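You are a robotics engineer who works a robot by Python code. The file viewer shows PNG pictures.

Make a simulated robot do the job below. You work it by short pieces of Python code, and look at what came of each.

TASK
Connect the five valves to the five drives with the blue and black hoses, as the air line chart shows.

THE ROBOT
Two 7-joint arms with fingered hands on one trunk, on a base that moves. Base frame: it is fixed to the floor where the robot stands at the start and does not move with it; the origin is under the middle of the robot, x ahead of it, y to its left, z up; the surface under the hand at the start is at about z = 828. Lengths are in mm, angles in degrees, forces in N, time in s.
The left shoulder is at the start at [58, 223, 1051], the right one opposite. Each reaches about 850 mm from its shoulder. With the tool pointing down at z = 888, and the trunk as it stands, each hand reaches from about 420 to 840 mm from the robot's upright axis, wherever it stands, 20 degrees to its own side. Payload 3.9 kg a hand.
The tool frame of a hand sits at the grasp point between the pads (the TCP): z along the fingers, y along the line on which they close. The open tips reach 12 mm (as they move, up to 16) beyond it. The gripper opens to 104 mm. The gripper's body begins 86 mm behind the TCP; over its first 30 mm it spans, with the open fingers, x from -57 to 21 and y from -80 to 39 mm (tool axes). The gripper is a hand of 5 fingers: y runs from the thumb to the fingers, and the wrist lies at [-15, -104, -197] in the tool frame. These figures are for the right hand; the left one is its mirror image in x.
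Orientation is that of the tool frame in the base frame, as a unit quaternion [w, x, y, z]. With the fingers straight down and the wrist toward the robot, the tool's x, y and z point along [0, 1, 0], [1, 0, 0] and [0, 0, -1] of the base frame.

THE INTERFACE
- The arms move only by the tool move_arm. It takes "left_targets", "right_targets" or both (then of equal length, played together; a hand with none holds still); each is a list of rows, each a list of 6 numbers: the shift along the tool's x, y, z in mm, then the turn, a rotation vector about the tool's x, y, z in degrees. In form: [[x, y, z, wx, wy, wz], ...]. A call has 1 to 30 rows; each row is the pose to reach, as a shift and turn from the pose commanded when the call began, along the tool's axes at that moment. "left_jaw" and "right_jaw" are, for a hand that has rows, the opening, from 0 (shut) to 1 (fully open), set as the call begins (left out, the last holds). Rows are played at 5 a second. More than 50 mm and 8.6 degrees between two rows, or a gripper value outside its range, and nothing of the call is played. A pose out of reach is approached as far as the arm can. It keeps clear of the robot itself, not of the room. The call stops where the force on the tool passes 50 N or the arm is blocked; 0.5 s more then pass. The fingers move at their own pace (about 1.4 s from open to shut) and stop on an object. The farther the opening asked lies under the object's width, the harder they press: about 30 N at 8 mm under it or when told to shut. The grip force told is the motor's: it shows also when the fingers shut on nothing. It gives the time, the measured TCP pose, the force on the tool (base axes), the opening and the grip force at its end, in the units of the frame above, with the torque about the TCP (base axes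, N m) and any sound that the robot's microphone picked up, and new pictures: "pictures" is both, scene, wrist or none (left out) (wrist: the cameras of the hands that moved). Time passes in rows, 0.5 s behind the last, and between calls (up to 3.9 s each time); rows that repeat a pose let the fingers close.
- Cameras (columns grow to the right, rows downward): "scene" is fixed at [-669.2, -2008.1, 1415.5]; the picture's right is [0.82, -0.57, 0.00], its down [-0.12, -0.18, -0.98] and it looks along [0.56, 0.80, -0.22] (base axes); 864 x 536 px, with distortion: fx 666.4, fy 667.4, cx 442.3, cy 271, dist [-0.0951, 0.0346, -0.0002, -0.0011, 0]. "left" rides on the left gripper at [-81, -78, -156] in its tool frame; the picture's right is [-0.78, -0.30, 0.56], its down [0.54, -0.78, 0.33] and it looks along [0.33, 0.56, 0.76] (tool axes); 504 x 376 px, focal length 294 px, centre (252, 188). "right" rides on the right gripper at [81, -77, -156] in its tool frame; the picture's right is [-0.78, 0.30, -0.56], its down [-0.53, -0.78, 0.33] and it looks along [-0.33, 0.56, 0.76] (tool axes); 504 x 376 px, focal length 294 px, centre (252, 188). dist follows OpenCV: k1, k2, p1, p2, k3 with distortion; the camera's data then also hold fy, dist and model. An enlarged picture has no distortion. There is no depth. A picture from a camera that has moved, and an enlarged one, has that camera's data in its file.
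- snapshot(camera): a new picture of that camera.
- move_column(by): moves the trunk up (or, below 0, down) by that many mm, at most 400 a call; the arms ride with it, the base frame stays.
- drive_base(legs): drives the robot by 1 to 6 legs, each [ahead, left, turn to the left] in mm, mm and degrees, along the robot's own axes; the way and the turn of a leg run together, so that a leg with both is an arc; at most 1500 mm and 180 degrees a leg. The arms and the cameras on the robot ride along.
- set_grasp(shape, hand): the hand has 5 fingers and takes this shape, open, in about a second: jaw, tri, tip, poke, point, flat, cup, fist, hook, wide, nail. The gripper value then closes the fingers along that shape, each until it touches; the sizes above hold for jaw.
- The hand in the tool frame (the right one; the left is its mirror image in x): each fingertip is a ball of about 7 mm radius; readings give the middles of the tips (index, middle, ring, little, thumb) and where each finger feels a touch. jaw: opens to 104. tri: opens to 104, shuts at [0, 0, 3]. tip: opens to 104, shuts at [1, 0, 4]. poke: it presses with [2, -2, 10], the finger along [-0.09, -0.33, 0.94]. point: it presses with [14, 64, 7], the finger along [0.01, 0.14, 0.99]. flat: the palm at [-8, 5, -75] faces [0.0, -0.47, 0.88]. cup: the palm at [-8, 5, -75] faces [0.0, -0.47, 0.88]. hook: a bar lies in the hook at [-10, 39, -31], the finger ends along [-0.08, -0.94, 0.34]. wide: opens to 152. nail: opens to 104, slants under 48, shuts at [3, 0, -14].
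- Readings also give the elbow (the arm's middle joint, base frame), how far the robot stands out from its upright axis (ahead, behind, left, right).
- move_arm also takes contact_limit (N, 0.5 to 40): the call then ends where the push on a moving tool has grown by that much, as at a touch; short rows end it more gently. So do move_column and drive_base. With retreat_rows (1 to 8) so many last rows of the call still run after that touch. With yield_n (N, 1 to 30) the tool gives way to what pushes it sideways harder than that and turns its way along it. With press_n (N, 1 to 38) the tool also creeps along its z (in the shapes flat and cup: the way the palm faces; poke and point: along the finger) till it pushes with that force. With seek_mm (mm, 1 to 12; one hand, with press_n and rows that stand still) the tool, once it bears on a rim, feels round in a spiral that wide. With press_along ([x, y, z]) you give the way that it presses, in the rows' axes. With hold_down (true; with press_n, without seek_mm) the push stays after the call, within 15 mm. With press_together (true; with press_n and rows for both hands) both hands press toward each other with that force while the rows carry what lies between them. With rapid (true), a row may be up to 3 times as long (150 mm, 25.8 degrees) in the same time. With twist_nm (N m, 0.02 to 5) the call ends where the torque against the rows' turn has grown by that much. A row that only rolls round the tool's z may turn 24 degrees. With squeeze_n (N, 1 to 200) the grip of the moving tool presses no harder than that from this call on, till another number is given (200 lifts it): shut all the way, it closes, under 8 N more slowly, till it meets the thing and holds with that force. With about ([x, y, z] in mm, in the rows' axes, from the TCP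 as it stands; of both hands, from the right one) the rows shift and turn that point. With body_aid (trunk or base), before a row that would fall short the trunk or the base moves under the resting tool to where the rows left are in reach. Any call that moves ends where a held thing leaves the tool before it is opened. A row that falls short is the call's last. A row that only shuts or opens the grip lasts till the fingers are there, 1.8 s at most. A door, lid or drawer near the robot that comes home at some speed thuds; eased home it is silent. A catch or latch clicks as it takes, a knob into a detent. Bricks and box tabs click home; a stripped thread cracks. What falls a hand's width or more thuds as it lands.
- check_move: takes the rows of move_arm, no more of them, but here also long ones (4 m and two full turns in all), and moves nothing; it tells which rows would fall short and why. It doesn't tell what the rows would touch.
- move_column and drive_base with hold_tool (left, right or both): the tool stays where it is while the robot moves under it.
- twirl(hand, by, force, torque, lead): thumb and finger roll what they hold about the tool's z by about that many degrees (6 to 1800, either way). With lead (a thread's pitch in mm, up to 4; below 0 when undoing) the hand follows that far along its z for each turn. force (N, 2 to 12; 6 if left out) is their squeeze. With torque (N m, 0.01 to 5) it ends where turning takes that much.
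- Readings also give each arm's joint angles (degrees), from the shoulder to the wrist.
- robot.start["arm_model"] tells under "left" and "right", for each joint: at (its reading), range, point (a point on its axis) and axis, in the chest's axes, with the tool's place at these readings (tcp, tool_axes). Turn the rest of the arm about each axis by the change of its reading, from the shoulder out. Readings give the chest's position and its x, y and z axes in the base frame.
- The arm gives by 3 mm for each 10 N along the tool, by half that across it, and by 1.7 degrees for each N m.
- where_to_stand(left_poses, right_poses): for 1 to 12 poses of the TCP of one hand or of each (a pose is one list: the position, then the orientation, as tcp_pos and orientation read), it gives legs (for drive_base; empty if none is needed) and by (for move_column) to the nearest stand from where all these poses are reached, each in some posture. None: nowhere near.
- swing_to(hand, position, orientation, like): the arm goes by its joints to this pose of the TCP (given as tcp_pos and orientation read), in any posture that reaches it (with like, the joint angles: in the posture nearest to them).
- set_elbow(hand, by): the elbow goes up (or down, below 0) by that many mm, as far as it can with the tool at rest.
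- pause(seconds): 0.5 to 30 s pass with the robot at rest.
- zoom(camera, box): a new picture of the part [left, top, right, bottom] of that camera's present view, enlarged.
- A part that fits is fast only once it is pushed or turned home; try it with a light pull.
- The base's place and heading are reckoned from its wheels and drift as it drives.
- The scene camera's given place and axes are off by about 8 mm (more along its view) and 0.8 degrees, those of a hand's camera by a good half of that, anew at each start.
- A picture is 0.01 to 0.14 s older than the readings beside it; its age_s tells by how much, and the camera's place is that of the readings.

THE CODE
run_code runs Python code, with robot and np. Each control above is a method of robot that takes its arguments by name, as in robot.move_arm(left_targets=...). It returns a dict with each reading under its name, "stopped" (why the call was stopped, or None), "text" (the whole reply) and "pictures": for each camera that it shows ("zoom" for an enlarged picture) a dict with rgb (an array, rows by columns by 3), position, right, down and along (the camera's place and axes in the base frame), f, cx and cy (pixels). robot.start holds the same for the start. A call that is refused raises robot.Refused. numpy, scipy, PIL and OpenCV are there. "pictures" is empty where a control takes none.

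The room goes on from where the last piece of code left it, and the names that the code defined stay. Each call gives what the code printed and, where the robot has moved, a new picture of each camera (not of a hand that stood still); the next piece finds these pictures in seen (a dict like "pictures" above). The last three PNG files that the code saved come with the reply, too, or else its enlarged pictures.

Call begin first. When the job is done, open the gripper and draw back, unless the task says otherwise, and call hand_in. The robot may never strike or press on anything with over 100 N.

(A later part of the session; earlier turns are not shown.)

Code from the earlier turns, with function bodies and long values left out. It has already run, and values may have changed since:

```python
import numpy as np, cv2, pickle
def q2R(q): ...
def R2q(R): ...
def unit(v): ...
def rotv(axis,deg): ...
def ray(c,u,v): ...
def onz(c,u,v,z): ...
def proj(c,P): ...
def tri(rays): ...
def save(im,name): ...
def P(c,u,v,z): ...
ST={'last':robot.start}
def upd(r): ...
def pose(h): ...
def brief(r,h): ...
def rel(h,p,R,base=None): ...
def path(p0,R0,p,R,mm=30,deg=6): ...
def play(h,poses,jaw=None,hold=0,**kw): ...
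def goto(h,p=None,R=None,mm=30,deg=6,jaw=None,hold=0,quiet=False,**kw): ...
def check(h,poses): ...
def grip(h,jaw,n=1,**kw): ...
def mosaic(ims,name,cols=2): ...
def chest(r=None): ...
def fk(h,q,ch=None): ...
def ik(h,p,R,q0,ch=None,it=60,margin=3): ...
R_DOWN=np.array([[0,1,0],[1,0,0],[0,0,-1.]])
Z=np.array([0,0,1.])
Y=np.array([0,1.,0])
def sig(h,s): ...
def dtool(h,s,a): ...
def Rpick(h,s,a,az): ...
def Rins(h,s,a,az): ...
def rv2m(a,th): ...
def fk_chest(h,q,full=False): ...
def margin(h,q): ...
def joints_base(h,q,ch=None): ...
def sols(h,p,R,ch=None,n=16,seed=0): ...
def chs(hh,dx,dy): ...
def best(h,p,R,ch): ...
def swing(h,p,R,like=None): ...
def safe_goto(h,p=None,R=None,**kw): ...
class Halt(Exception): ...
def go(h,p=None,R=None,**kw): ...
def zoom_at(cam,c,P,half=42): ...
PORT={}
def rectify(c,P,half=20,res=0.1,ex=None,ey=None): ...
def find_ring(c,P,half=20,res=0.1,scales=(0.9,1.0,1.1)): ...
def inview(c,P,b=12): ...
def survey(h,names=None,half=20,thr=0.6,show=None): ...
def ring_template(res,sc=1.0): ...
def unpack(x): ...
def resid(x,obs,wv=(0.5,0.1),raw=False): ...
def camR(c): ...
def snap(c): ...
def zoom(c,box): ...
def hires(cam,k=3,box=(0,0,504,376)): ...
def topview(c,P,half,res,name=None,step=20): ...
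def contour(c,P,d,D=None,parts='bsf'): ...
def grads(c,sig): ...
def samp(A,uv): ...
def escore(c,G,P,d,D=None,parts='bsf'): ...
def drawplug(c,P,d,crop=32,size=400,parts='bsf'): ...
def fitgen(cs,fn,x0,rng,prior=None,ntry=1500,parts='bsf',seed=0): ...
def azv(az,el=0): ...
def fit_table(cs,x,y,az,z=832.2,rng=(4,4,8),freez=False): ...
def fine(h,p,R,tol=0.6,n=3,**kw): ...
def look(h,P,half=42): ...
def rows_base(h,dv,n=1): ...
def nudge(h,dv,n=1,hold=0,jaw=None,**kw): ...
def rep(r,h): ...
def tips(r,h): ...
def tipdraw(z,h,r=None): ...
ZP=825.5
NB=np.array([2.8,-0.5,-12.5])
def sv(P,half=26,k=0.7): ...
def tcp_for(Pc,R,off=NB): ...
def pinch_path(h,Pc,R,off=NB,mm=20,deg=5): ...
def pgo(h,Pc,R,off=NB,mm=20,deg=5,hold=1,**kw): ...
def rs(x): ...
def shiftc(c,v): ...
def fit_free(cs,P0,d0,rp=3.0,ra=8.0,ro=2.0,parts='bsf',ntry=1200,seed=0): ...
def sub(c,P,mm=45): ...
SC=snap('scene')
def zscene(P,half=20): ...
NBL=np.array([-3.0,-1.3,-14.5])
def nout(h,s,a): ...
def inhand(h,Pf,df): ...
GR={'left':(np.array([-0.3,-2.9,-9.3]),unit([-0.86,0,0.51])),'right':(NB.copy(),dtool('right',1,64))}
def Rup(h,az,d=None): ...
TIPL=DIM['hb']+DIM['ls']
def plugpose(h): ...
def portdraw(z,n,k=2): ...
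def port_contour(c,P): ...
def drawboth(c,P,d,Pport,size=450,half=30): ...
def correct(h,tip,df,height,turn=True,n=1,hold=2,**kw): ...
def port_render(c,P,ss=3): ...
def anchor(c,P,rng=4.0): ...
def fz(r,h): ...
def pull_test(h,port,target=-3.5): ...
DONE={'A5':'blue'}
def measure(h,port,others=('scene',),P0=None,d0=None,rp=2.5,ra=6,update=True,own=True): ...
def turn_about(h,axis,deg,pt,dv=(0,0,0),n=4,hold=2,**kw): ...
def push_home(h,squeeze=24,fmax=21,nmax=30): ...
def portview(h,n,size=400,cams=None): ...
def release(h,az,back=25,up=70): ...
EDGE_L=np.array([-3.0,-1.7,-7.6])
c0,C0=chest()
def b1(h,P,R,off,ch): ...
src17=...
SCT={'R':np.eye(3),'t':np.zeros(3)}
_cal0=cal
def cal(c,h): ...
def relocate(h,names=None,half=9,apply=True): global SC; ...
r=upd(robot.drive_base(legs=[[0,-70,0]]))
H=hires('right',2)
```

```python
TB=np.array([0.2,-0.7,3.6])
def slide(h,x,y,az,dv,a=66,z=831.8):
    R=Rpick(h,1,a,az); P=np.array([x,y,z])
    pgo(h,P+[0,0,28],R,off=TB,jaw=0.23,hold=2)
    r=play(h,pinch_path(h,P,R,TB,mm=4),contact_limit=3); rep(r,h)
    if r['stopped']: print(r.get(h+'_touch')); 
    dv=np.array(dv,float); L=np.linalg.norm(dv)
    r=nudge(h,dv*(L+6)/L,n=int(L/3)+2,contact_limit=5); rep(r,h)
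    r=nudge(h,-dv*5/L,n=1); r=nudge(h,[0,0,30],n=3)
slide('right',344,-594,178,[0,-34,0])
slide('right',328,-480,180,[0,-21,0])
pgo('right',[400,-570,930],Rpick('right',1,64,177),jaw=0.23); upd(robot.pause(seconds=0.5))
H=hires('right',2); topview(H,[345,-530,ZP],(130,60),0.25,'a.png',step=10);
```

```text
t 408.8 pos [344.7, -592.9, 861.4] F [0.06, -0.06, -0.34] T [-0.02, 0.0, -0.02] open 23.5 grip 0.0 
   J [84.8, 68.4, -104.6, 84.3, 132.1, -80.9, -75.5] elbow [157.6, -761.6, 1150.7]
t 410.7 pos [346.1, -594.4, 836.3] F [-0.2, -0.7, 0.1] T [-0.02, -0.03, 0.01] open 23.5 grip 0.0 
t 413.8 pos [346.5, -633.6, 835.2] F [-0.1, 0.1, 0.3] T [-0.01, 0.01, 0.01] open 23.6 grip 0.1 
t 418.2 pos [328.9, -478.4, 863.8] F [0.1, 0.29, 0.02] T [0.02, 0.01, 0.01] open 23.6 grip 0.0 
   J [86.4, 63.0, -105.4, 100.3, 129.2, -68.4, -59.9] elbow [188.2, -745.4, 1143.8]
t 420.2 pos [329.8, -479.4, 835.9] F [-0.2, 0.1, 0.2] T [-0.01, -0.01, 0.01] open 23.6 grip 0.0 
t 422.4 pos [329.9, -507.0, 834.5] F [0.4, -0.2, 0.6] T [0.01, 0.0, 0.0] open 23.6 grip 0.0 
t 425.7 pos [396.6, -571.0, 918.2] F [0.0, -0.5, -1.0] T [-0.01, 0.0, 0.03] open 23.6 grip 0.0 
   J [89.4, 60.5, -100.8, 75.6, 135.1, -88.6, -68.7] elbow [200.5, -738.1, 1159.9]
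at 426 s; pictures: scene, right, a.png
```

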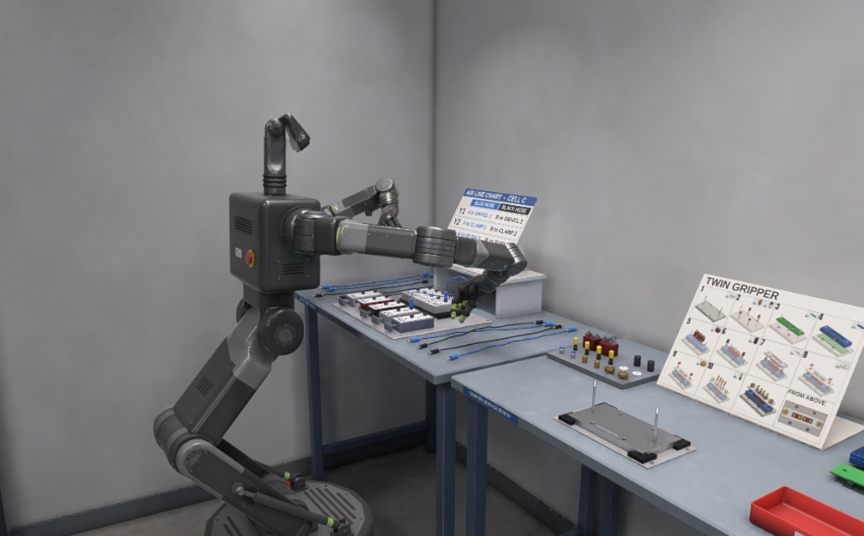

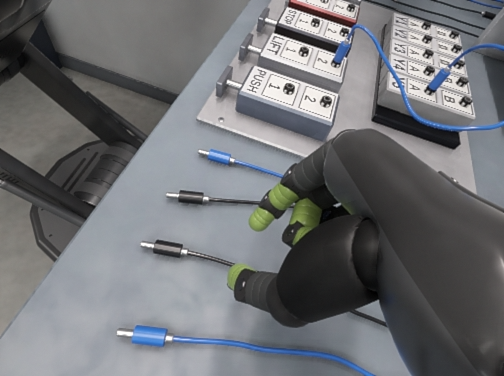

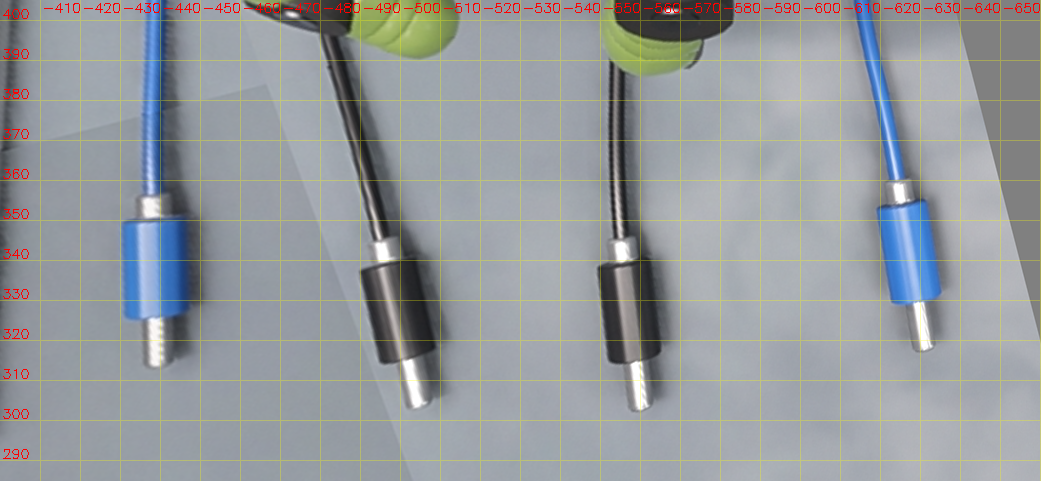

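```python
src18 = r'''
def pick(h,x,y,az,a=61,zp=825.5,sq=32):
    off=np.array([sig(h,1)*2.8,-1.0,-12.5]); Pp=np.array([x,y,zp]); R=Rpick(h,1,a,az); u=azv(az)
    if ST['last'][h+'_shape']!='nail': upd(robot.set_grasp(shape='nail',hand=h))
    pgo(h,Pp-42*u+[0,0,48],R,off=off,jaw=0.23,hold=3,squeeze_n=200); upd(robot.pause(seconds=0.5))
    z=look(h,Pp,46)
    fn=lambda t:(np.array([t[0],t[1],zp]),azv(t[2])); t0=np.array([x,y,az])
    t,s=fitgen([z],fn,t0,(3,3,4),prior=lambda t:0.02*np.sum(((t-t0)/[3,3,4])**2),ntry=600); Pp,d=fn(t); print('  plug',t,round(s,2))
    ims=[drawplug(z,Pp,d)]
    R=Rpick(h,1,a,t[2])
    r=play(h,pinch_path(h,Pp+[0,0,18],R,off,mm=10),hold=3)
    r=play(h,pinch_path(h,Pp+[0,0,-4],R,off,mm=1.5),contact_limit=2); rep(r,h); tips(r,h)
    p,R=pose(h); hgt=(p+R@off)[2]-zp; print('  height over plan %.1f'%hgt)
    ims.append(drawplug(look(h,Pp,50),Pp,d))
    if hgt>2.8: mosaic(ims,'a.png',4); raise Halt('stopped high')
    dn=[float(v) for v in R.T@(-Z)]
    r=grip(h,0,n=8,squeeze_n=5,press_n=3,press_along=dn); rep(r,h); tips(r,h)
    r=nudge(h,[0,0,16],n=2,hold=2)
    for f in (14,sq): r=grip(h,0,n=5,squeeze_n=f)
    rep(r,h); tips(r,h)
    GR[h]=(off+[sig(h,1)*0.3,-1,-0.5],dtool(h,1,a))
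    P,d=plugpose(h); ims.append(drawplug(look(h,P,50),P,d))
    mosaic(ims,'a.png',4)
    if r[h+'_opening']<2.5: raise Halt('empty')
'''
open('h18.py','w').write(src18); exec(src18)
pick('right',327,-557.3,187)
```

```text
t 429.6 pos [367.3, -552.5, 861.2] F [-0.18, -0.02, -0.11] T [0.01, -0.01, 0.0] open 23.7 grip 0.1 
   J [83.8, 56.4, -104.0, 76.9, 132.9, -87.4, -75.6] elbow [216.3, -723.5, 1139.1]
  plug [ 326.33 -558.77  189.93] 0.34
t 435.3 pos [322.7, -557.6, 814.7] F [1.4, 0.6, 1.8] T [-0.05, -0.01, -0.01] open 24.7 grip 0.1 ["stopped in row 14 (right hand): the force on the tool changed by as much as was asked; the commanded pose now lies on the row's line, as far along as the tool got"]
   tips [3.2, 17.9, -14.3] [2.9, -19.8, -15.3] touch [None, None, None, None, [-2.3, -22.0, -6.8]]
  height over plan 1.5
t 438.2 pos [322.8, -557.9, 813.5] F [-0.09, 0.2, 2.47] T [0.04, 0.03, 0.01] open 7.2 grip 2.6 
   tips [4.1, 10.1, -12.4] [3.1, -13.1, -15.3] touch [[3.1, 5.6, -12.2], None, None, None, [2.9, -6.6, -15.5]]
t 441.6 pos [322.6, -558.2, 830.1] F [0.26, -0.01, -0.01] T [0.03, 0.03, -0.02] open 5.4 grip 13.7 
   tips [4.2, 8.8, -13.1] [2.6, -12.9, -15.0] touch [[3.3, 4.2, -12.4], None, None, None, [3.0, -8.1, -13.6]]
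at 442 s; pictures: scene, right, a.png
```

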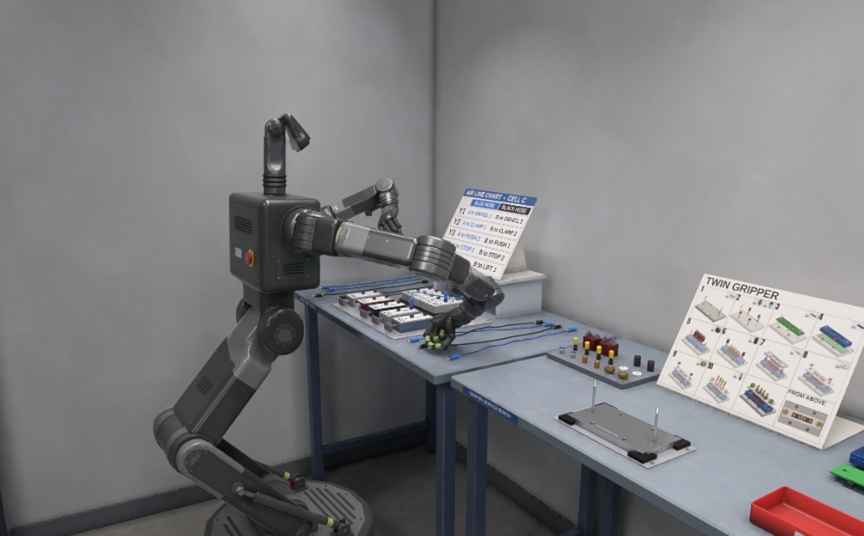

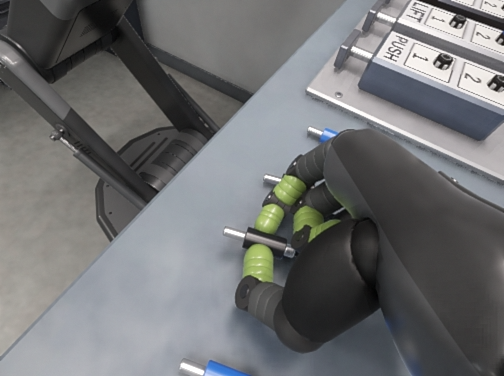

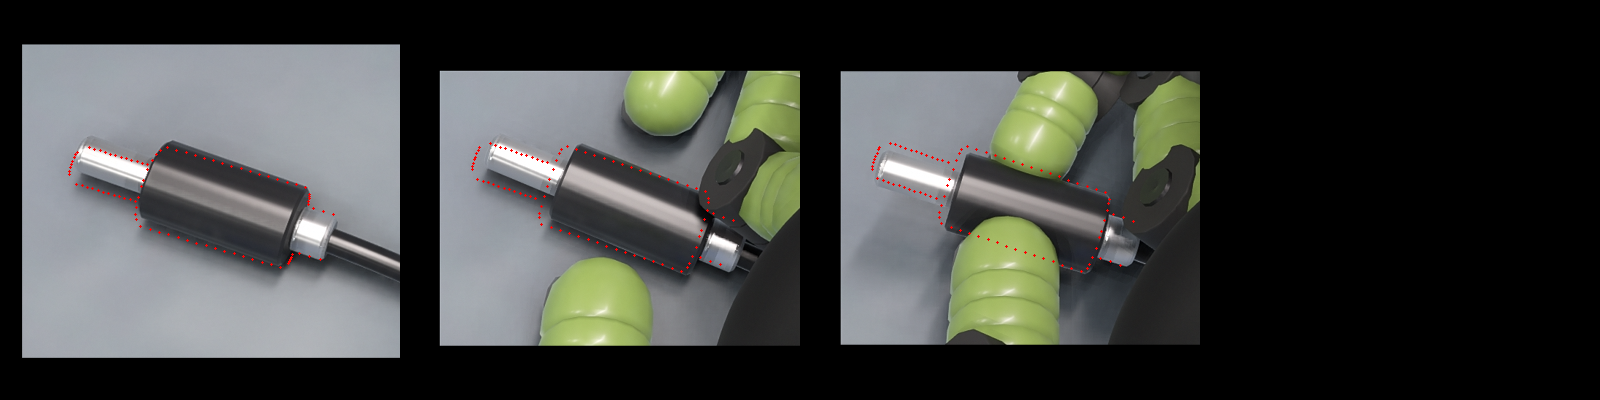

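```python
pgo('left',[470,-70,1060],Rins('left',-1,22,-85),off=EDGE_L,jaw=0.3,squeeze_n=200)
pgo('left',[470,-70,1030],Rins('left',-1,22,-62),off=EDGE_L)
p,R=pose('right')
pgo('right',[360,-558,930],rotv(Y,-20)@R)
pgo('right',[470,-560,1020],Rins('right',1,45,20))
pgo('right',[530,-560,1220],Rins('right',1,55,20),mm=15)
pgo('right',[480,-520,1370],Rins('right',1,61,20),mm=12)
save(zoom('scene',[360,100,660,370])['rgb'],'b.png')
```

```text
t 448.9 pos [471.0, -70.3, 1050.6] F [-0.4, -0.4, -1.1] T [-0.01, 0.01, 0.0] open 30.7 grip 0.1 
   J [76.2, 57.4, -58.7, 121.8, 64.7, -76.6, 73.3] elbow [208.0, 250.4, 1128.2]
t 450.3 pos [473.2, -67.6, 1022.5] F [0.0, 0.8, 0.2] T [-0.05, -0.04, 0.01] open 30.7 grip 0.0 
   J [74.2, 51.9, -62.6, 127.1, 48.5, -92.0, 100.8] elbow [232.9, 230.2, 1113.9]
t 452.0 pos [358.7, -558.0, 917.5] F [0.7, -0.1, 0.1] T [0.0, 0.01, -0.01] open 5.0 grip 13.9 
   J [91.4, 70.8, -99.2, 99.0, 123.3, -78.6, -74.0] elbow [150.9, -766.3, 1169.9]
t 455.2 pos [480.8, -556.3, 1011.5] F [0.1, -0.1, -0.6] T [0.0, -0.02, 0.01] open 5.7 grip 13.5 
   J [85.8, 79.2, -84.4, 99.2, 135.5, -55.2, -121.6] elbow [101.9, -779.1, 1168.3]
t 458.6 pos [540.9, -554.9, 1216.5] F [-0.2, -0.2, -0.4] T [-0.03, 0.02, 0.01] open 5.7 grip 13.3 
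   J [103.2, 66.9, -75.4, 81.2, 135.3, -70.0, -112.7] elbow [164.7, -756.0, 1214.2]
t 462.4 pos [489.5, -515.8, 1365.8] F [0.3, 0.2, -0.3] T [0.02, -0.01, 0.0] open 4.3 grip 13.8 
   J [116.5, 62.4, -67.9, 82.3, 131.5, -74.7, -96.8] elbow [173.2, -743.8, 1261.0]
at 463 s; pictures: scene, right, left, b.png
```

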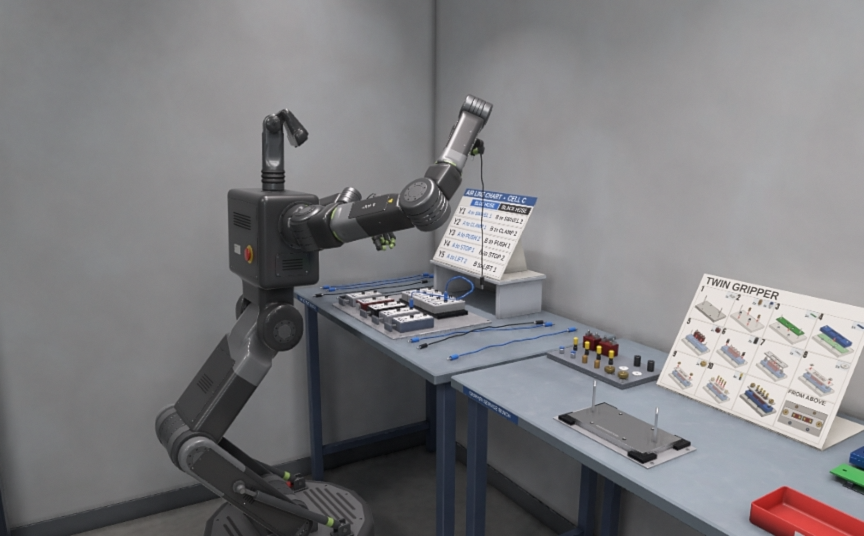

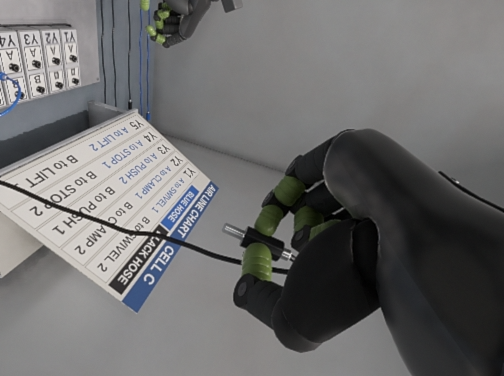

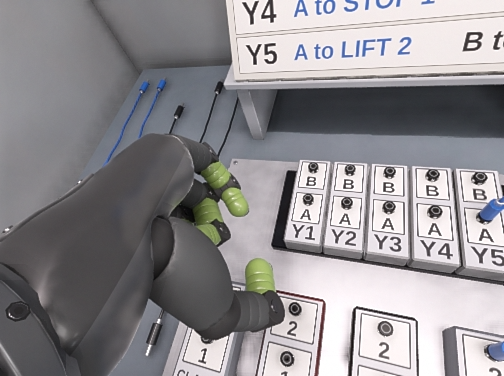

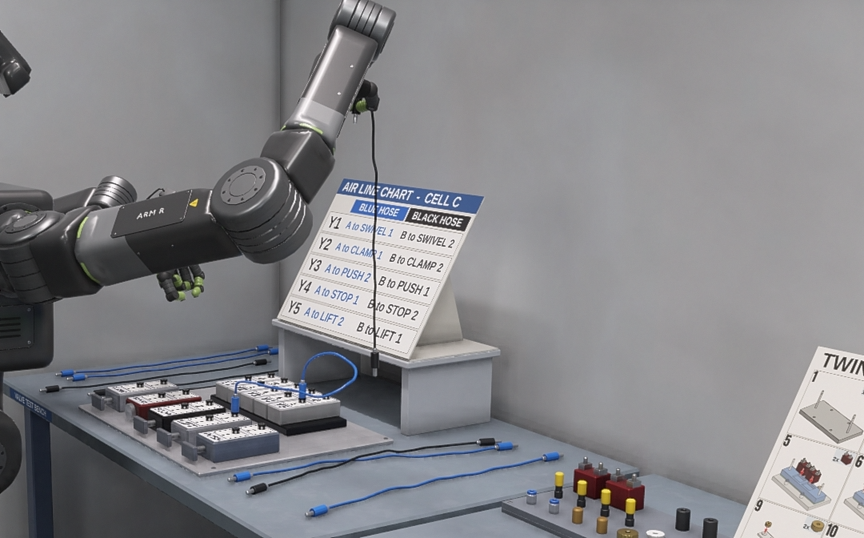

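```python
src19 = r'''
def colormask(rgb,col):
    f=rgb.astype(np.float32)
    if col=='blue': return np.clip((f[...,2]-f[...,0])/(f[...,2]+10)*3-0.8,0,1)
    return np.clip((95-f.max(-1))/35,0,1)
def find2d(c,P,d,col,rng=25):
    sc=c['f']/((P-c['position'])@c['along']); uv,n=contour(c,P,d); G=grads(c,max(1.0,0.7*sc))
    a=np.arange(-rng,rng+0.1,0.6)*sc; S=np.stack(np.meshgrid(a,a),-1).reshape(-1,2)
    def sm(A,U): return cv2.remap(A,U[...,0],U[...,1],cv2.INTER_LINEAR,borderValue=0)
    U=(uv[None]+S[:,None]).astype(np.float32); gx=sm(G[0],U);gy=sm(G[1],U)
    gn=np.linalg.norm(gx*n[:,:1]+gy*n[:,1:],axis=-1); gt=np.linalg.norm(gx*n[:,1:]-gy*n[:,:1],axis=-1)
    e=np.tanh(np.maximum(gn-gt,0)/0.6).mean(1)
    w=unit(np.cross(d,c['position']-P)); I=proj(c,np.array([P+s*d+t*w for s in np.linspace(-9,9,7) for t in (-4.5,-1.5,1.5,4.5)]))
    m=sm(colormask(c['rgb'],col),(I[None]+S[:,None]).astype(np.float32)).mean(1)
    f=e*(0.3+m); k=np.argmax(f); return proj(c,P)+S[k],float(f[k])
def find_hang(h,P0,col,rng=25,other='scene'):
    c0=snap(h); z1=zoom_at(h,c0,P0,max(42,(rng+28)*1.35*294/((P0-c0['position'])@c0['along'])))
    if other=='scene': z2=zscene(P0,(rng+28)*0.55)
    else: c0=snap(other); z2=zoom_at(other,c0,P0,max(42,(rng+28)*1.35*294/((P0-c0['position'])@c0['along'])))
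    u1,s1=find2d(z1,P0,-Z,col,rng); u2,s2=find2d(z2,P0,-Z,col,rng)
    P,e=tri([ray(z1,*u1),ray(z2,*u2)]); print('  coarse',P,np.round(e,1),round(s1,2),round(s2,2))
    z1=look(h,P); z2=zscene(P) if other=='scene' else look(other,P)
    P,d,off,scs,ims=fit_free([z1,z2],P,-Z,rp=2.5,ra=10); print('  fine',P,d,round(off,2),scs)
    return P,d,ims,scs,e[0]
'''
open('h19.py','w').write(src19); exec(src19)
pgo('right',[470,-215,1378],Rins('right',1,61,20),mm=12)
upd(robot.pause(seconds=3))
Pf,df,ims,scs,e=find_hang('left',np.array([513,-207,1000.]),'black'); mosaic(ims,'a.png')
```

```text
t 469.4 pos [483.3, -207.1, 1375.5] F [0.0, 0.8, 0.5] T [-0.02, 0.01, -0.04] open 4.8 grip 13.8 
   J [127.2, 31.1, -81.0, 91.8, 111.5, -47.6, -59.6] elbow [255.9, -615.3, 1350.4]
  coarse [ 517.82 -205.09 1000.54] [2.7 2.7] 0.42 0.68
  fine [ 516.91 -204.2   999.99] [-0.01 -0.04 -1.  ] -1.01 [0.44, 0.38]
at 473 s; pictures: scene, right, a.png
```

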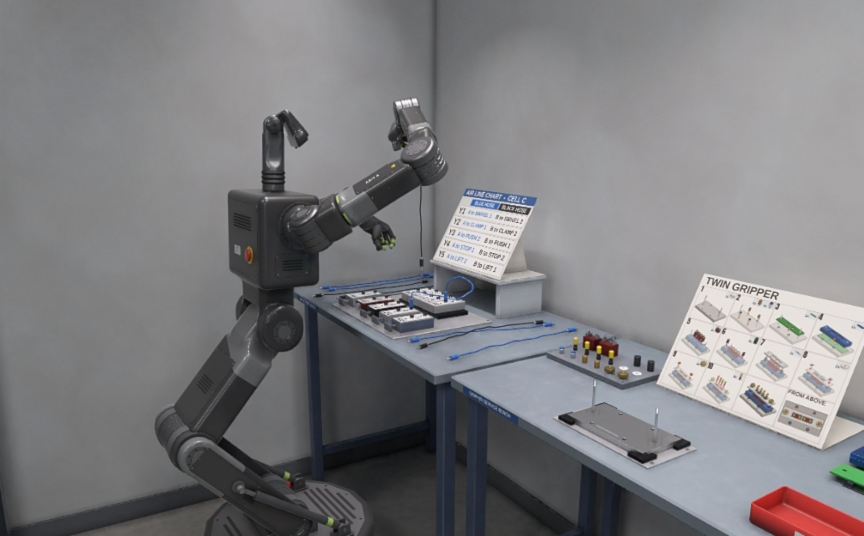

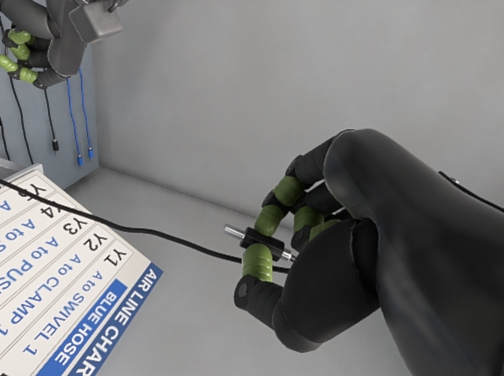

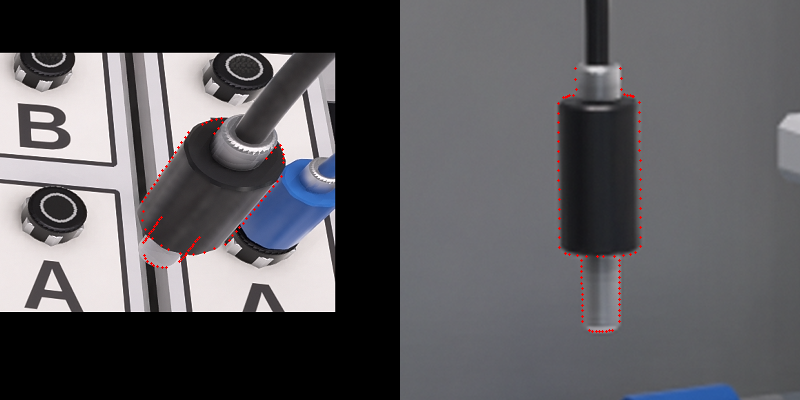

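```python
src20 = r'''
def air_grasp(h,Pf,s,a,az,off,sq=20,other='scene'):
    R=Rins(h,s,a,az); e=azv(az); tiles=[]
    pgo(h,Pf-45*e+[0,0,3],R,off=off,jaw=0.31,squeeze_n=200)
    pgo(h,Pf,R,off=off,mm=8,hold=3); upd(robot.pause(seconds=1))
    def meas(P):
        z1=look(h,P); z2=zscene(P) if other=='scene' else look(other,P)
        P,d,o,scs,ims=fit_free([z1,z2],P,-Z,rp=3,ra=8); print('  ',P,d,round(o,2),scs); return P,d,ims
    for i in range(2):
        Pf,df,ims=meas(Pf); inhand(h,Pf,df); p,R=pose(h); dv=Pf-(p+R@off)
        if np.linalg.norm(dv)<1.2: break
        if np.linalg.norm(dv)>7: mosaic(ims,'a.png'); raise Halt('far off')
        r=nudge(h,dv,n=1,hold=3)
    tiles+=ims
    r=grip(h,0.18,n=2)
    for f in (5,12,sq):
        r=grip(h,0,n=6,squeeze_n=f)
        if r[h+'_opening']<2 or r['stopped']: break
    rep(r,h); tips(r,h)
    Pf,df,ims=meas(Pf); GR[h]=inhand(h,Pf,df); tiles+=ims; mosaic(tiles,'a.png',4)
    if r[h+'_opening']<2: raise Halt('missed')
'''
open('h20.py','w').write(src20); exec(src20)
air_grasp('left',Pf,-1,20,-57,EDGE_L+1.0*dtool('left',-1,20))
save(zscene(Pf+[0,0,30],40)['rgb'],'b.png')
```

```text
t 474.6 pos [494.4, -165.4, 995.2] F [1.4, 0.8, -0.3] T [-0.04, -0.02, -0.02] open 31.6 grip 0.0 
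   J [74.6, 30.1, -70.9, 116.2, 38.2, -102.4, 111.4] elbow [302.5, 132.3, 1097.6]
t 477.2 pos [518.1, -203.7, 993.0] F [0.11, 0.0, 0.04] T [0.01, -0.01, -0.01] open 31.6 grip 0.1 
   J [75.3, 23.0, -71.8, 107.9, 36.0, -101.1, 110.7] elbow [316.7, 92.9, 1097.5]
   [ 516.99 -198.43 1000.13] [-0.07 -0.11 -0.99] -1.35 [0.45, 0.33]
   in tool [ 2.15  1.89 -8.49] [ 0.29 -0.11  0.95] a=17.1
   [ 517.7  -198.33  999.97] [ 0.01  0.01 -1.  ] -1.88 [0.45, 0.35]
   in tool [-4.8  -0.69 -8.  ] [0.35 0.02 0.94] a=20.2
t 486.1 pos [519.4, -195.7, 995.0] F [-0.05, 0.08, 0.08] T [-0.03, 0.02, 0.0] open 4.6 grip 9.1 
   tips [-5.4, 9.1, -12.6] [-1.7, -13.5, -15.0] touch [[-7.2, 3.5, -8.1], None, None, None, [-4.7, -8.2, -8.5]]
   [ 519.95 -200.4  1000.17] [ 0. -0. -1.] -1.83 [0.39, 0.31]
   in tool [-5.75 -2.12 -3.4 ] [0.34 0.   0.94] a=20.0
at 486 s; pictures: scene, left, a.png, b.png
```

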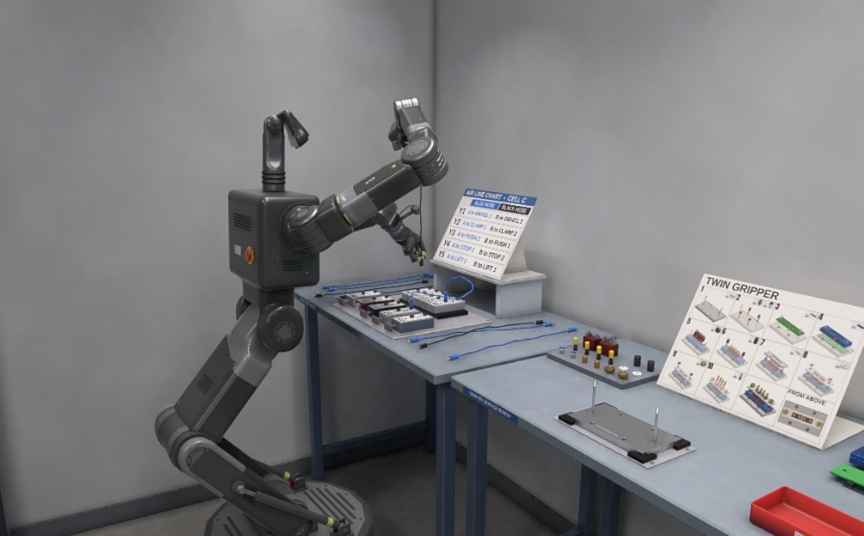

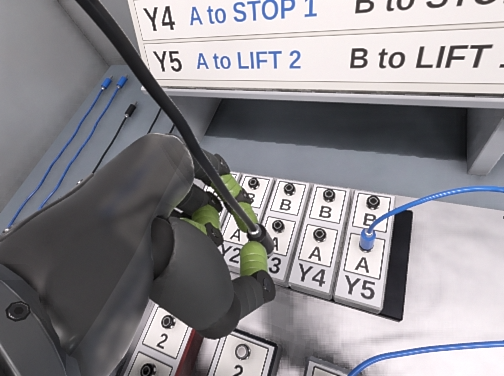

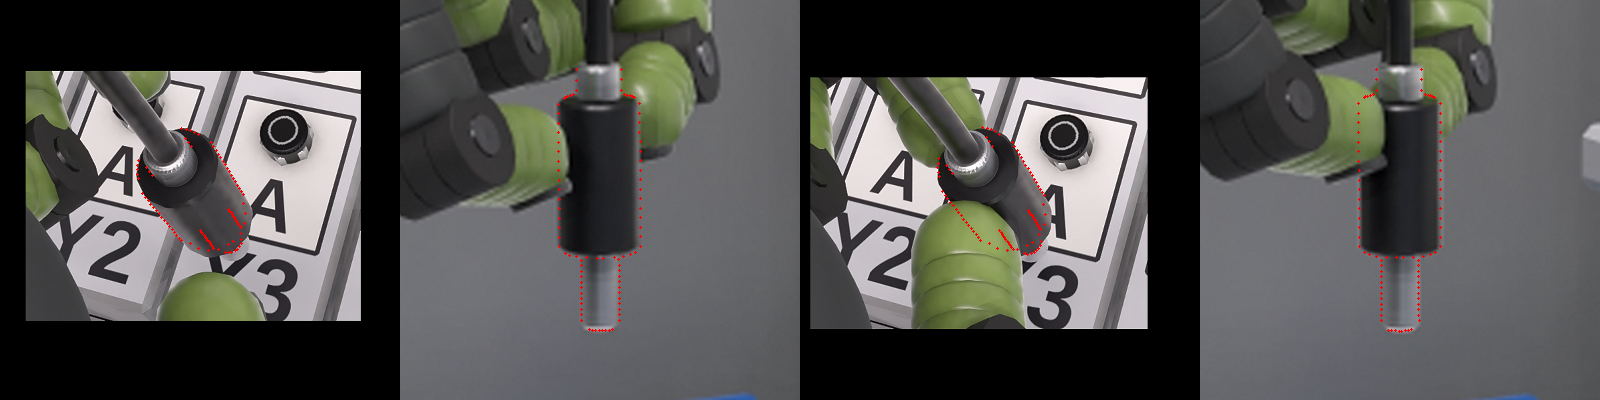

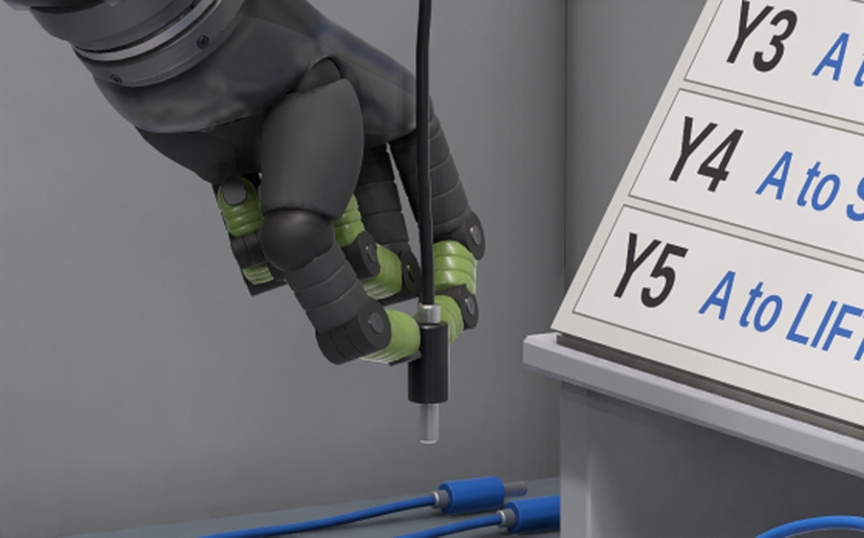

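```python
src20 = r'''
def air_center(h,Pf,off,sq=20,other='scene'):
    tiles=[]
    def meas(P):
        z1=look(h,P); z2=zscene(P) if other=='scene' else look(other,P)
        P,d,o,scs,ims=fit_free([z1,z2],P,-Z,rp=4,ra=8); print('  ',P,d,round(o,2),scs); return P,d,ims
    def still(P):
        for k in range(5):
            P1,d1,ims=meas(P); upd(robot.pause(seconds=0.6)); P2,d2,ims=meas(P1); P=(P1+P2)/2
            if np.linalg.norm(P1-P2)<0.9: break
            upd(robot.pause(seconds=4))
        return P,unit(d1+d2),ims
    for i in range(3):
        Pf,df,ims=still(Pf); inhand(h,Pf,df); p,R=pose(h); dv=Pf-(p+R@off)
        if np.linalg.norm(dv)<1.3: break
        if np.linalg.norm(dv)>9: mosaic(ims,'a.png'); raise Halt('far off')
        r=nudge(h,dv,n=3,hold=3); upd(robot.pause(seconds=2))
    tiles+=ims
    r=grip(h,0.18,n=2)
    for f in (5,12,sq):
        r=grip(h,0,n=6,squeeze_n=f)
        if r[h+'_opening']<2 or r['stopped']: break
    rep(r,h); tips(r,h)
    Pf,df,ims=meas(Pf); GR[h]=inhand(h,Pf,df); tiles+=ims; mosaic(tiles,'a.png',4)
    if r[h+'_opening']<2: raise Halt('missed')
def air_grasp(h,Pf,s,a,az,off,sq=20,other='scene'):
    R=Rins(h,s,a,az); e=azv(az)
    pgo(h,Pf-45*e+[0,0,3],R,off=off,jaw=0.31,squeeze_n=200)
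    pgo(h,Pf,R,off=off,mm=6,hold=3); upd(robot.pause(seconds=4))
    air_center(h,Pf,off,sq,other)
'''
open('h20.py','w').write(src20); exec(src20)
r=grip('left',0.29,n=3,squeeze_n=200); upd(robot.pause(seconds=4))
air_center('left',np.array([517.5,-199.,1000]),EDGE_L+1.0*dtool('left',-1,20))
```

```text
[ 519.36 -200.11  999.92] [-0.   -0.01 -1.  ] -1.62 [0.47, 0.36]
   [ 519.4  -200.11  999.89] [ 0.   -0.01 -1.  ] -1.92 [0.47, 0.35]
   in tool [-5.14 -2.44 -3.34] [ 0.34 -0.    0.94] a=19.8
   [ 518.48 -199.82  999.86] [ 0.01 -0.   -1.  ] -0.99 [0.47, 0.33]
   [ 518.47 -199.8   999.88] [ 0. -0. -1.] -0.81 [0.46, 0.36]
   in tool [ 0.23 -1.87 -7.72] [0.34 0.01 0.94] a=19.8
   [ 518.94 -200.96 1000.07] [ 0. -0. -1.] -1.84 [0.46, 0.41]
   [ 518.94 -200.86 1000.09] [ 0.   -0.01 -1.  ] -1.89 [0.47, 0.4]
   in tool [-4.32 -0.61 -7.34] [0.34 0.   0.94] a=19.8
t 509.8 pos [520.3, -198.5, 994.1] F [0.13, 0.08, -0.19] T [-0.03, 0.02, 0.0] open 6.5 grip 8.8 
   tips [-2.6, 9.6, -12.2] [-2.2, -13.5, -15.2] touch [[-5.0, 5.0, -8.4], None, None, None, [-3.6, -7.3, -10.0]]
   [ 520.15 -201.14 1000.5 ] [-0.01 -0.01 -1.  ] -2.24 [0.38, 0.3]
   in tool [-4.2  -1.59 -5.28] [ 0.34 -0.01  0.94] a=20.0
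at 510 s; pictures: scene, a.png
```

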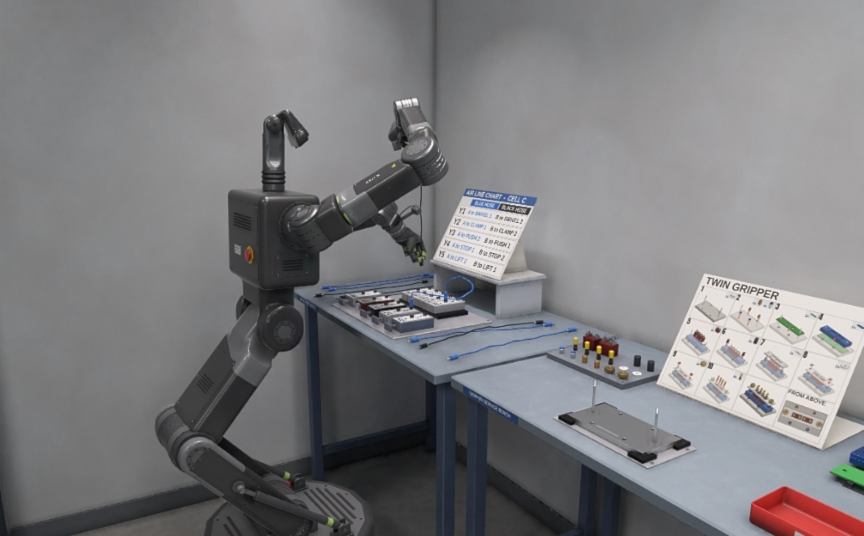

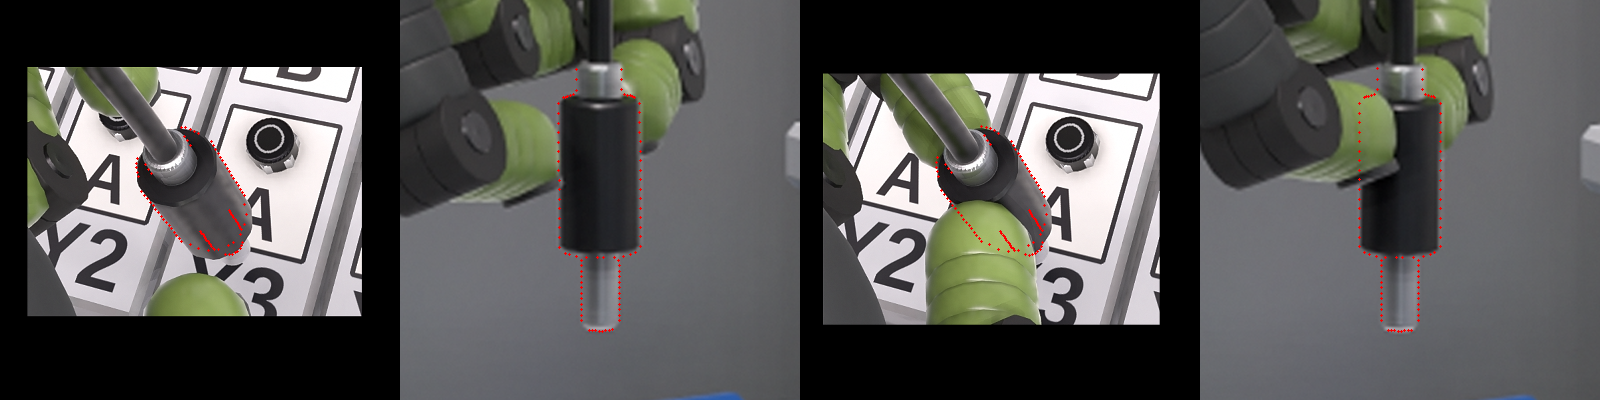

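```python
pgo('right',[450,-300,1290],Rins('right',1,61,20))
RL=Rup('left',-52)
pgo('left',PORT['B5']+[5,35,105],RL,off=GR['left'][0],mm=12)
pgo('right',[460,-380,1170],Rins('right',1,61,15))
pgo('left',PORT['B5']+[15,14,TIPL+16],RL,off=GR['left'][0],mm=8,contact_limit=4)
pgo('left',PORT['B5']+[0,0,TIPL+7],RL,off=GR['left'][0],mm=5,hold=3,contact_limit=4); tips(ST['last'],'left')
save(zoom('scene',[380,220,520,330])['rgb'],'b.png')
tip,df,ims,scs,an=measure('left','B5'); mosaic(ims,'a.png')
```

```text
t 512.6 pos [459.8, -294.5, 1282.7] F [0.9, 0.2, -0.1] T [-0.01, 0.0, 0.0] open 4.9 grip 13.2 
   J [119.5, 50.8, -82.2, 112.6, 108.7, -42.6, -61.6] elbow [214.4, -701.8, 1286.2]
t 515.7 pos [622.8, -231.9, 976.8] F [0.0, 0.6, 0.4] T [-0.02, -0.01, -0.01] open 6.5 grip 8.3 
   J [78.0, 11.1, -73.6, 78.2, 32.9, -88.8, 104.6] elbow [336.8, 25.9, 1106.5]
t 518.0 pos [471.0, -375.6, 1169.4] F [0.5, 0.3, -0.4] T [0.01, 0.0, -0.01] open 4.9 grip 13.4 
   J [109.7, 67.4, -89.7, 122.9, 103.1, -32.8, -69.6] elbow [161.0, -755.8, 1218.3]
t 521.3 pos [633.2, -253.8, 912.7] F [-0.2, -0.1, 0.5] T [-0.04, -0.01, 0.01] open 6.4 grip 9.0 
   J [73.6, 6.2, -76.8, 69.4, 28.6, -82.5, 106.5] elbow [330.2, -1.3, 1082.2]
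t 523.1 pos [617.0, -266.9, 903.3] F [-0.1, -0.06, 0.01] T [0.02, 0.03, 0.01] open 5.9 grip 9.1 
   J [72.3, 5.2, -77.4, 71.2, 27.2, -84.0, 108.7] elbow [331.6, -5.3, 1074.7]
   tips [-5.0, 9.9, -12.4] [-3.2, -12.4, -15.5] touch [[-5.9, 4.9, -7.9], None, None, None, [-5.1, -8.2, -9.8]]
  meas tip [-1.83 -0.1   7.04] dir [-0.04 -0.01 -1.  ] off -0.50 [0.35, 0.46] anch [(0.77, array([1.2, 0.3, 0.4])), (0.93, array([0.1, 0.2, 0.7]))] | tool [-5.12 -0.07 -5.93] a=20.8
at 523 s; pictures: scene, right, left, b.png, a.png
```

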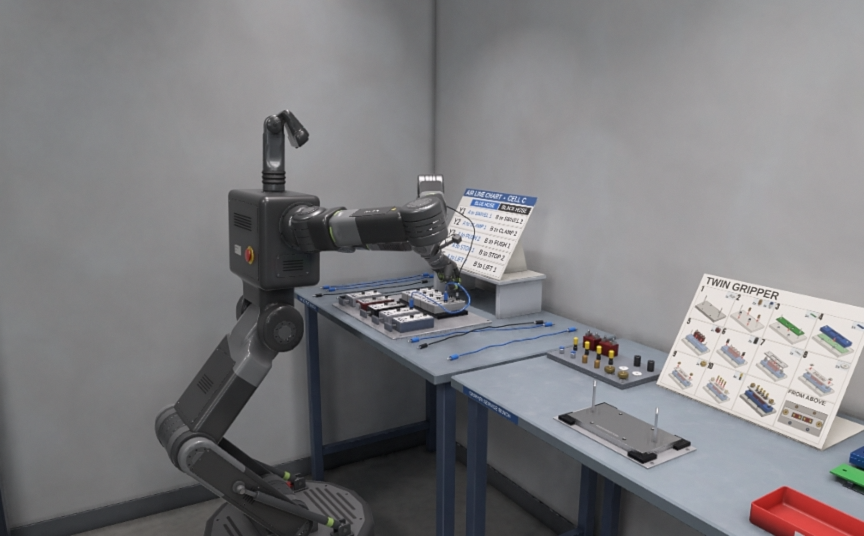

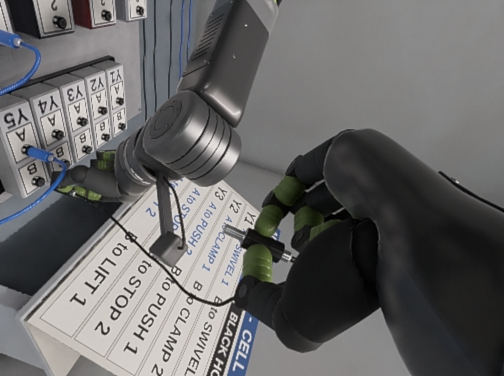

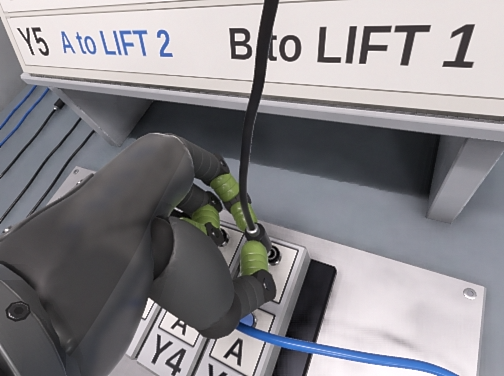

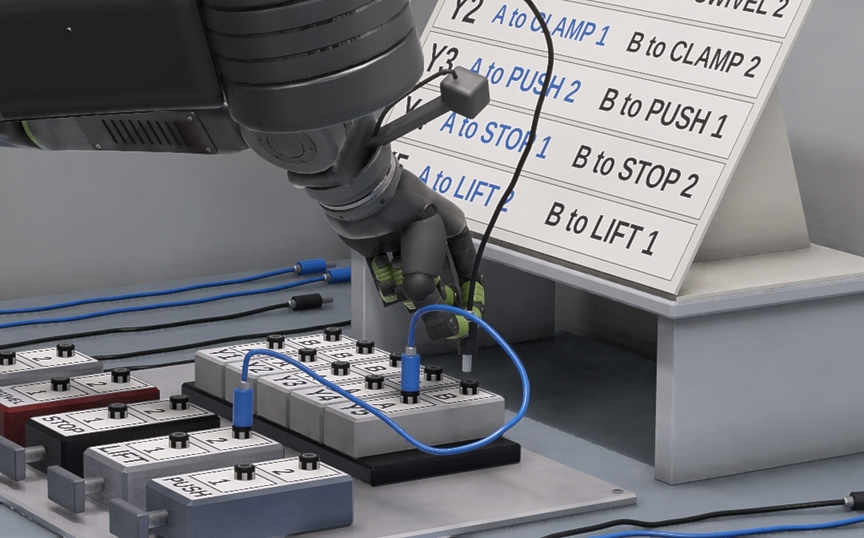

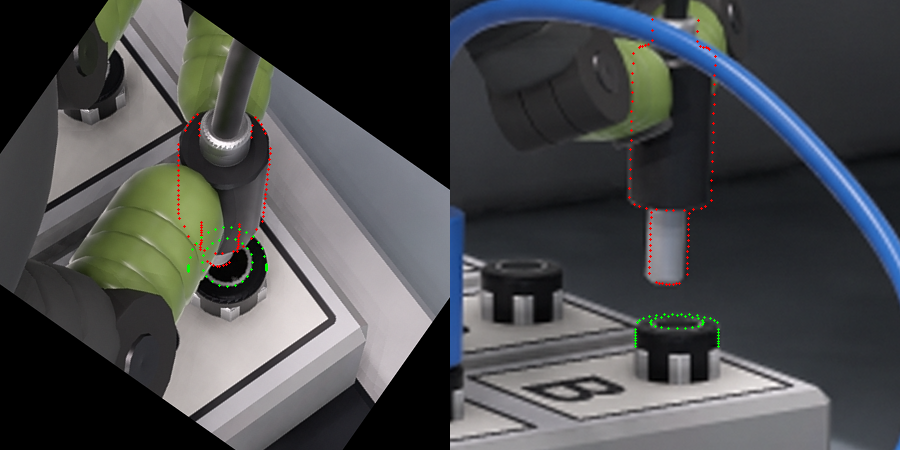

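```python
src21 = r'''
def align(h,port,others=('scene',),first=None,level=True,tol=0.55,cams=None):
    tip,df,ims,scs,an=first or measure(h,port,others)
    for i in range(5):
        lat=np.hypot(*tip[:2]); tilt=np.degrees(np.arccos(-df[2]))
        if lat<tol and tip[2]<3.6 and i>0: break
        if lat>7 or min(scs)<0.2: mosaic(ims,'a.png'); raise Halt('bad measure')
        g=1.0 if lat>2 else 0.7
        tgt=df if level is True else (unit(level(df)) if callable(level) else None)
        r=correct(h,tip*[g,g,1],df if tgt is None else tgt,3.2 if tip[2]>5 else 2.4,turn=(tgt is not None and i<2 and np.degrees(np.arccos(-tgt[2]))>1.5),n=int(max(1,abs(tip[2]-3)//4)),contact_limit=4)
        if r['stopped']: rep(r,h); raise Halt('touch')
        tip,df,ims,scs,an=measure(h,port,others)
    return tip,df,ims
def enter(h,port,tip,df,cams=None,depth=6.0):
    tot=0; F=np.zeros(3); log=[]; shift=df[:2]*22; need=tip[2]+depth
    while tot<need-0.1:
        dz=min(2.0,need-tot); lat=np.clip(F[:2]*0.5,-0.8,0.8)*(np.abs(F[:2])>0.5)
        if tot==0: lat=lat-tip[:2]*0.5
        if tot>tip[2]+0.5: st=shift*0.5; shift=shift-st; lat=lat+st
        r=nudge(h,[lat[0],lat[1],-dz],n=1,hold=2); tot+=dz; F=fz(r,h); log.append('%.1f:%.1f,%.1f,%.1f'%(tot-tip[2],*F))
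        if F[2]>4.2 or r['stopped']: break
    print('  enter',' | '.join(log)); tips(r,h)
    return portview(h,port,cams=cams)
'''
open('h21.py','w').write(src21); exec(src21)
tip,df,ims=align('left','B5',first=(tip,df,ims,scs,an))
ims=[cv2.resize(i,(400,400)) for i in ims]+enter('left','B5',tip,df)
mosaic(ims,'a.png',4)
```

```text
meas tip [-1.55  1.02  3.54] dir [-0.01  0.02 -1.  ] off -0.39 [0.34, 0.44] anch [(0.74, array([1.4, 0.4, 0.6])), (0.93, array([0.1, 0.2, 0.7]))] | tool [-3.3  -0.81 -4.77] a=22.1
  meas tip [0.2  0.15 3.27] dir [-0.01  0.02 -1.  ] off -0.40 [0.33, 0.43] anch [(0.65, array([ 2.2, -0.6,  0.4])), (0.93, array([0.1, 0.2, 0.7]))] | tool [-4.99 -0.67 -5.41] a=22.1
  enter -1.3:0.3,0.1,-0.3 | 0.7:0.0,-0.1,-0.1 | 2.7:0.8,-0.3,1.2 | 4.7:-0.4,-0.5,2.9 | 6.0:-1.0,-0.8,4.8
   tips [-3.9, 9.1, -13.2] [-1.1, -12.4, -14.7] touch [[-5.0, 3.8, -8.4], None, None, None, [-3.1, -8.5, -9.3]]
at 530 s; pictures: scene, left, a.png
```

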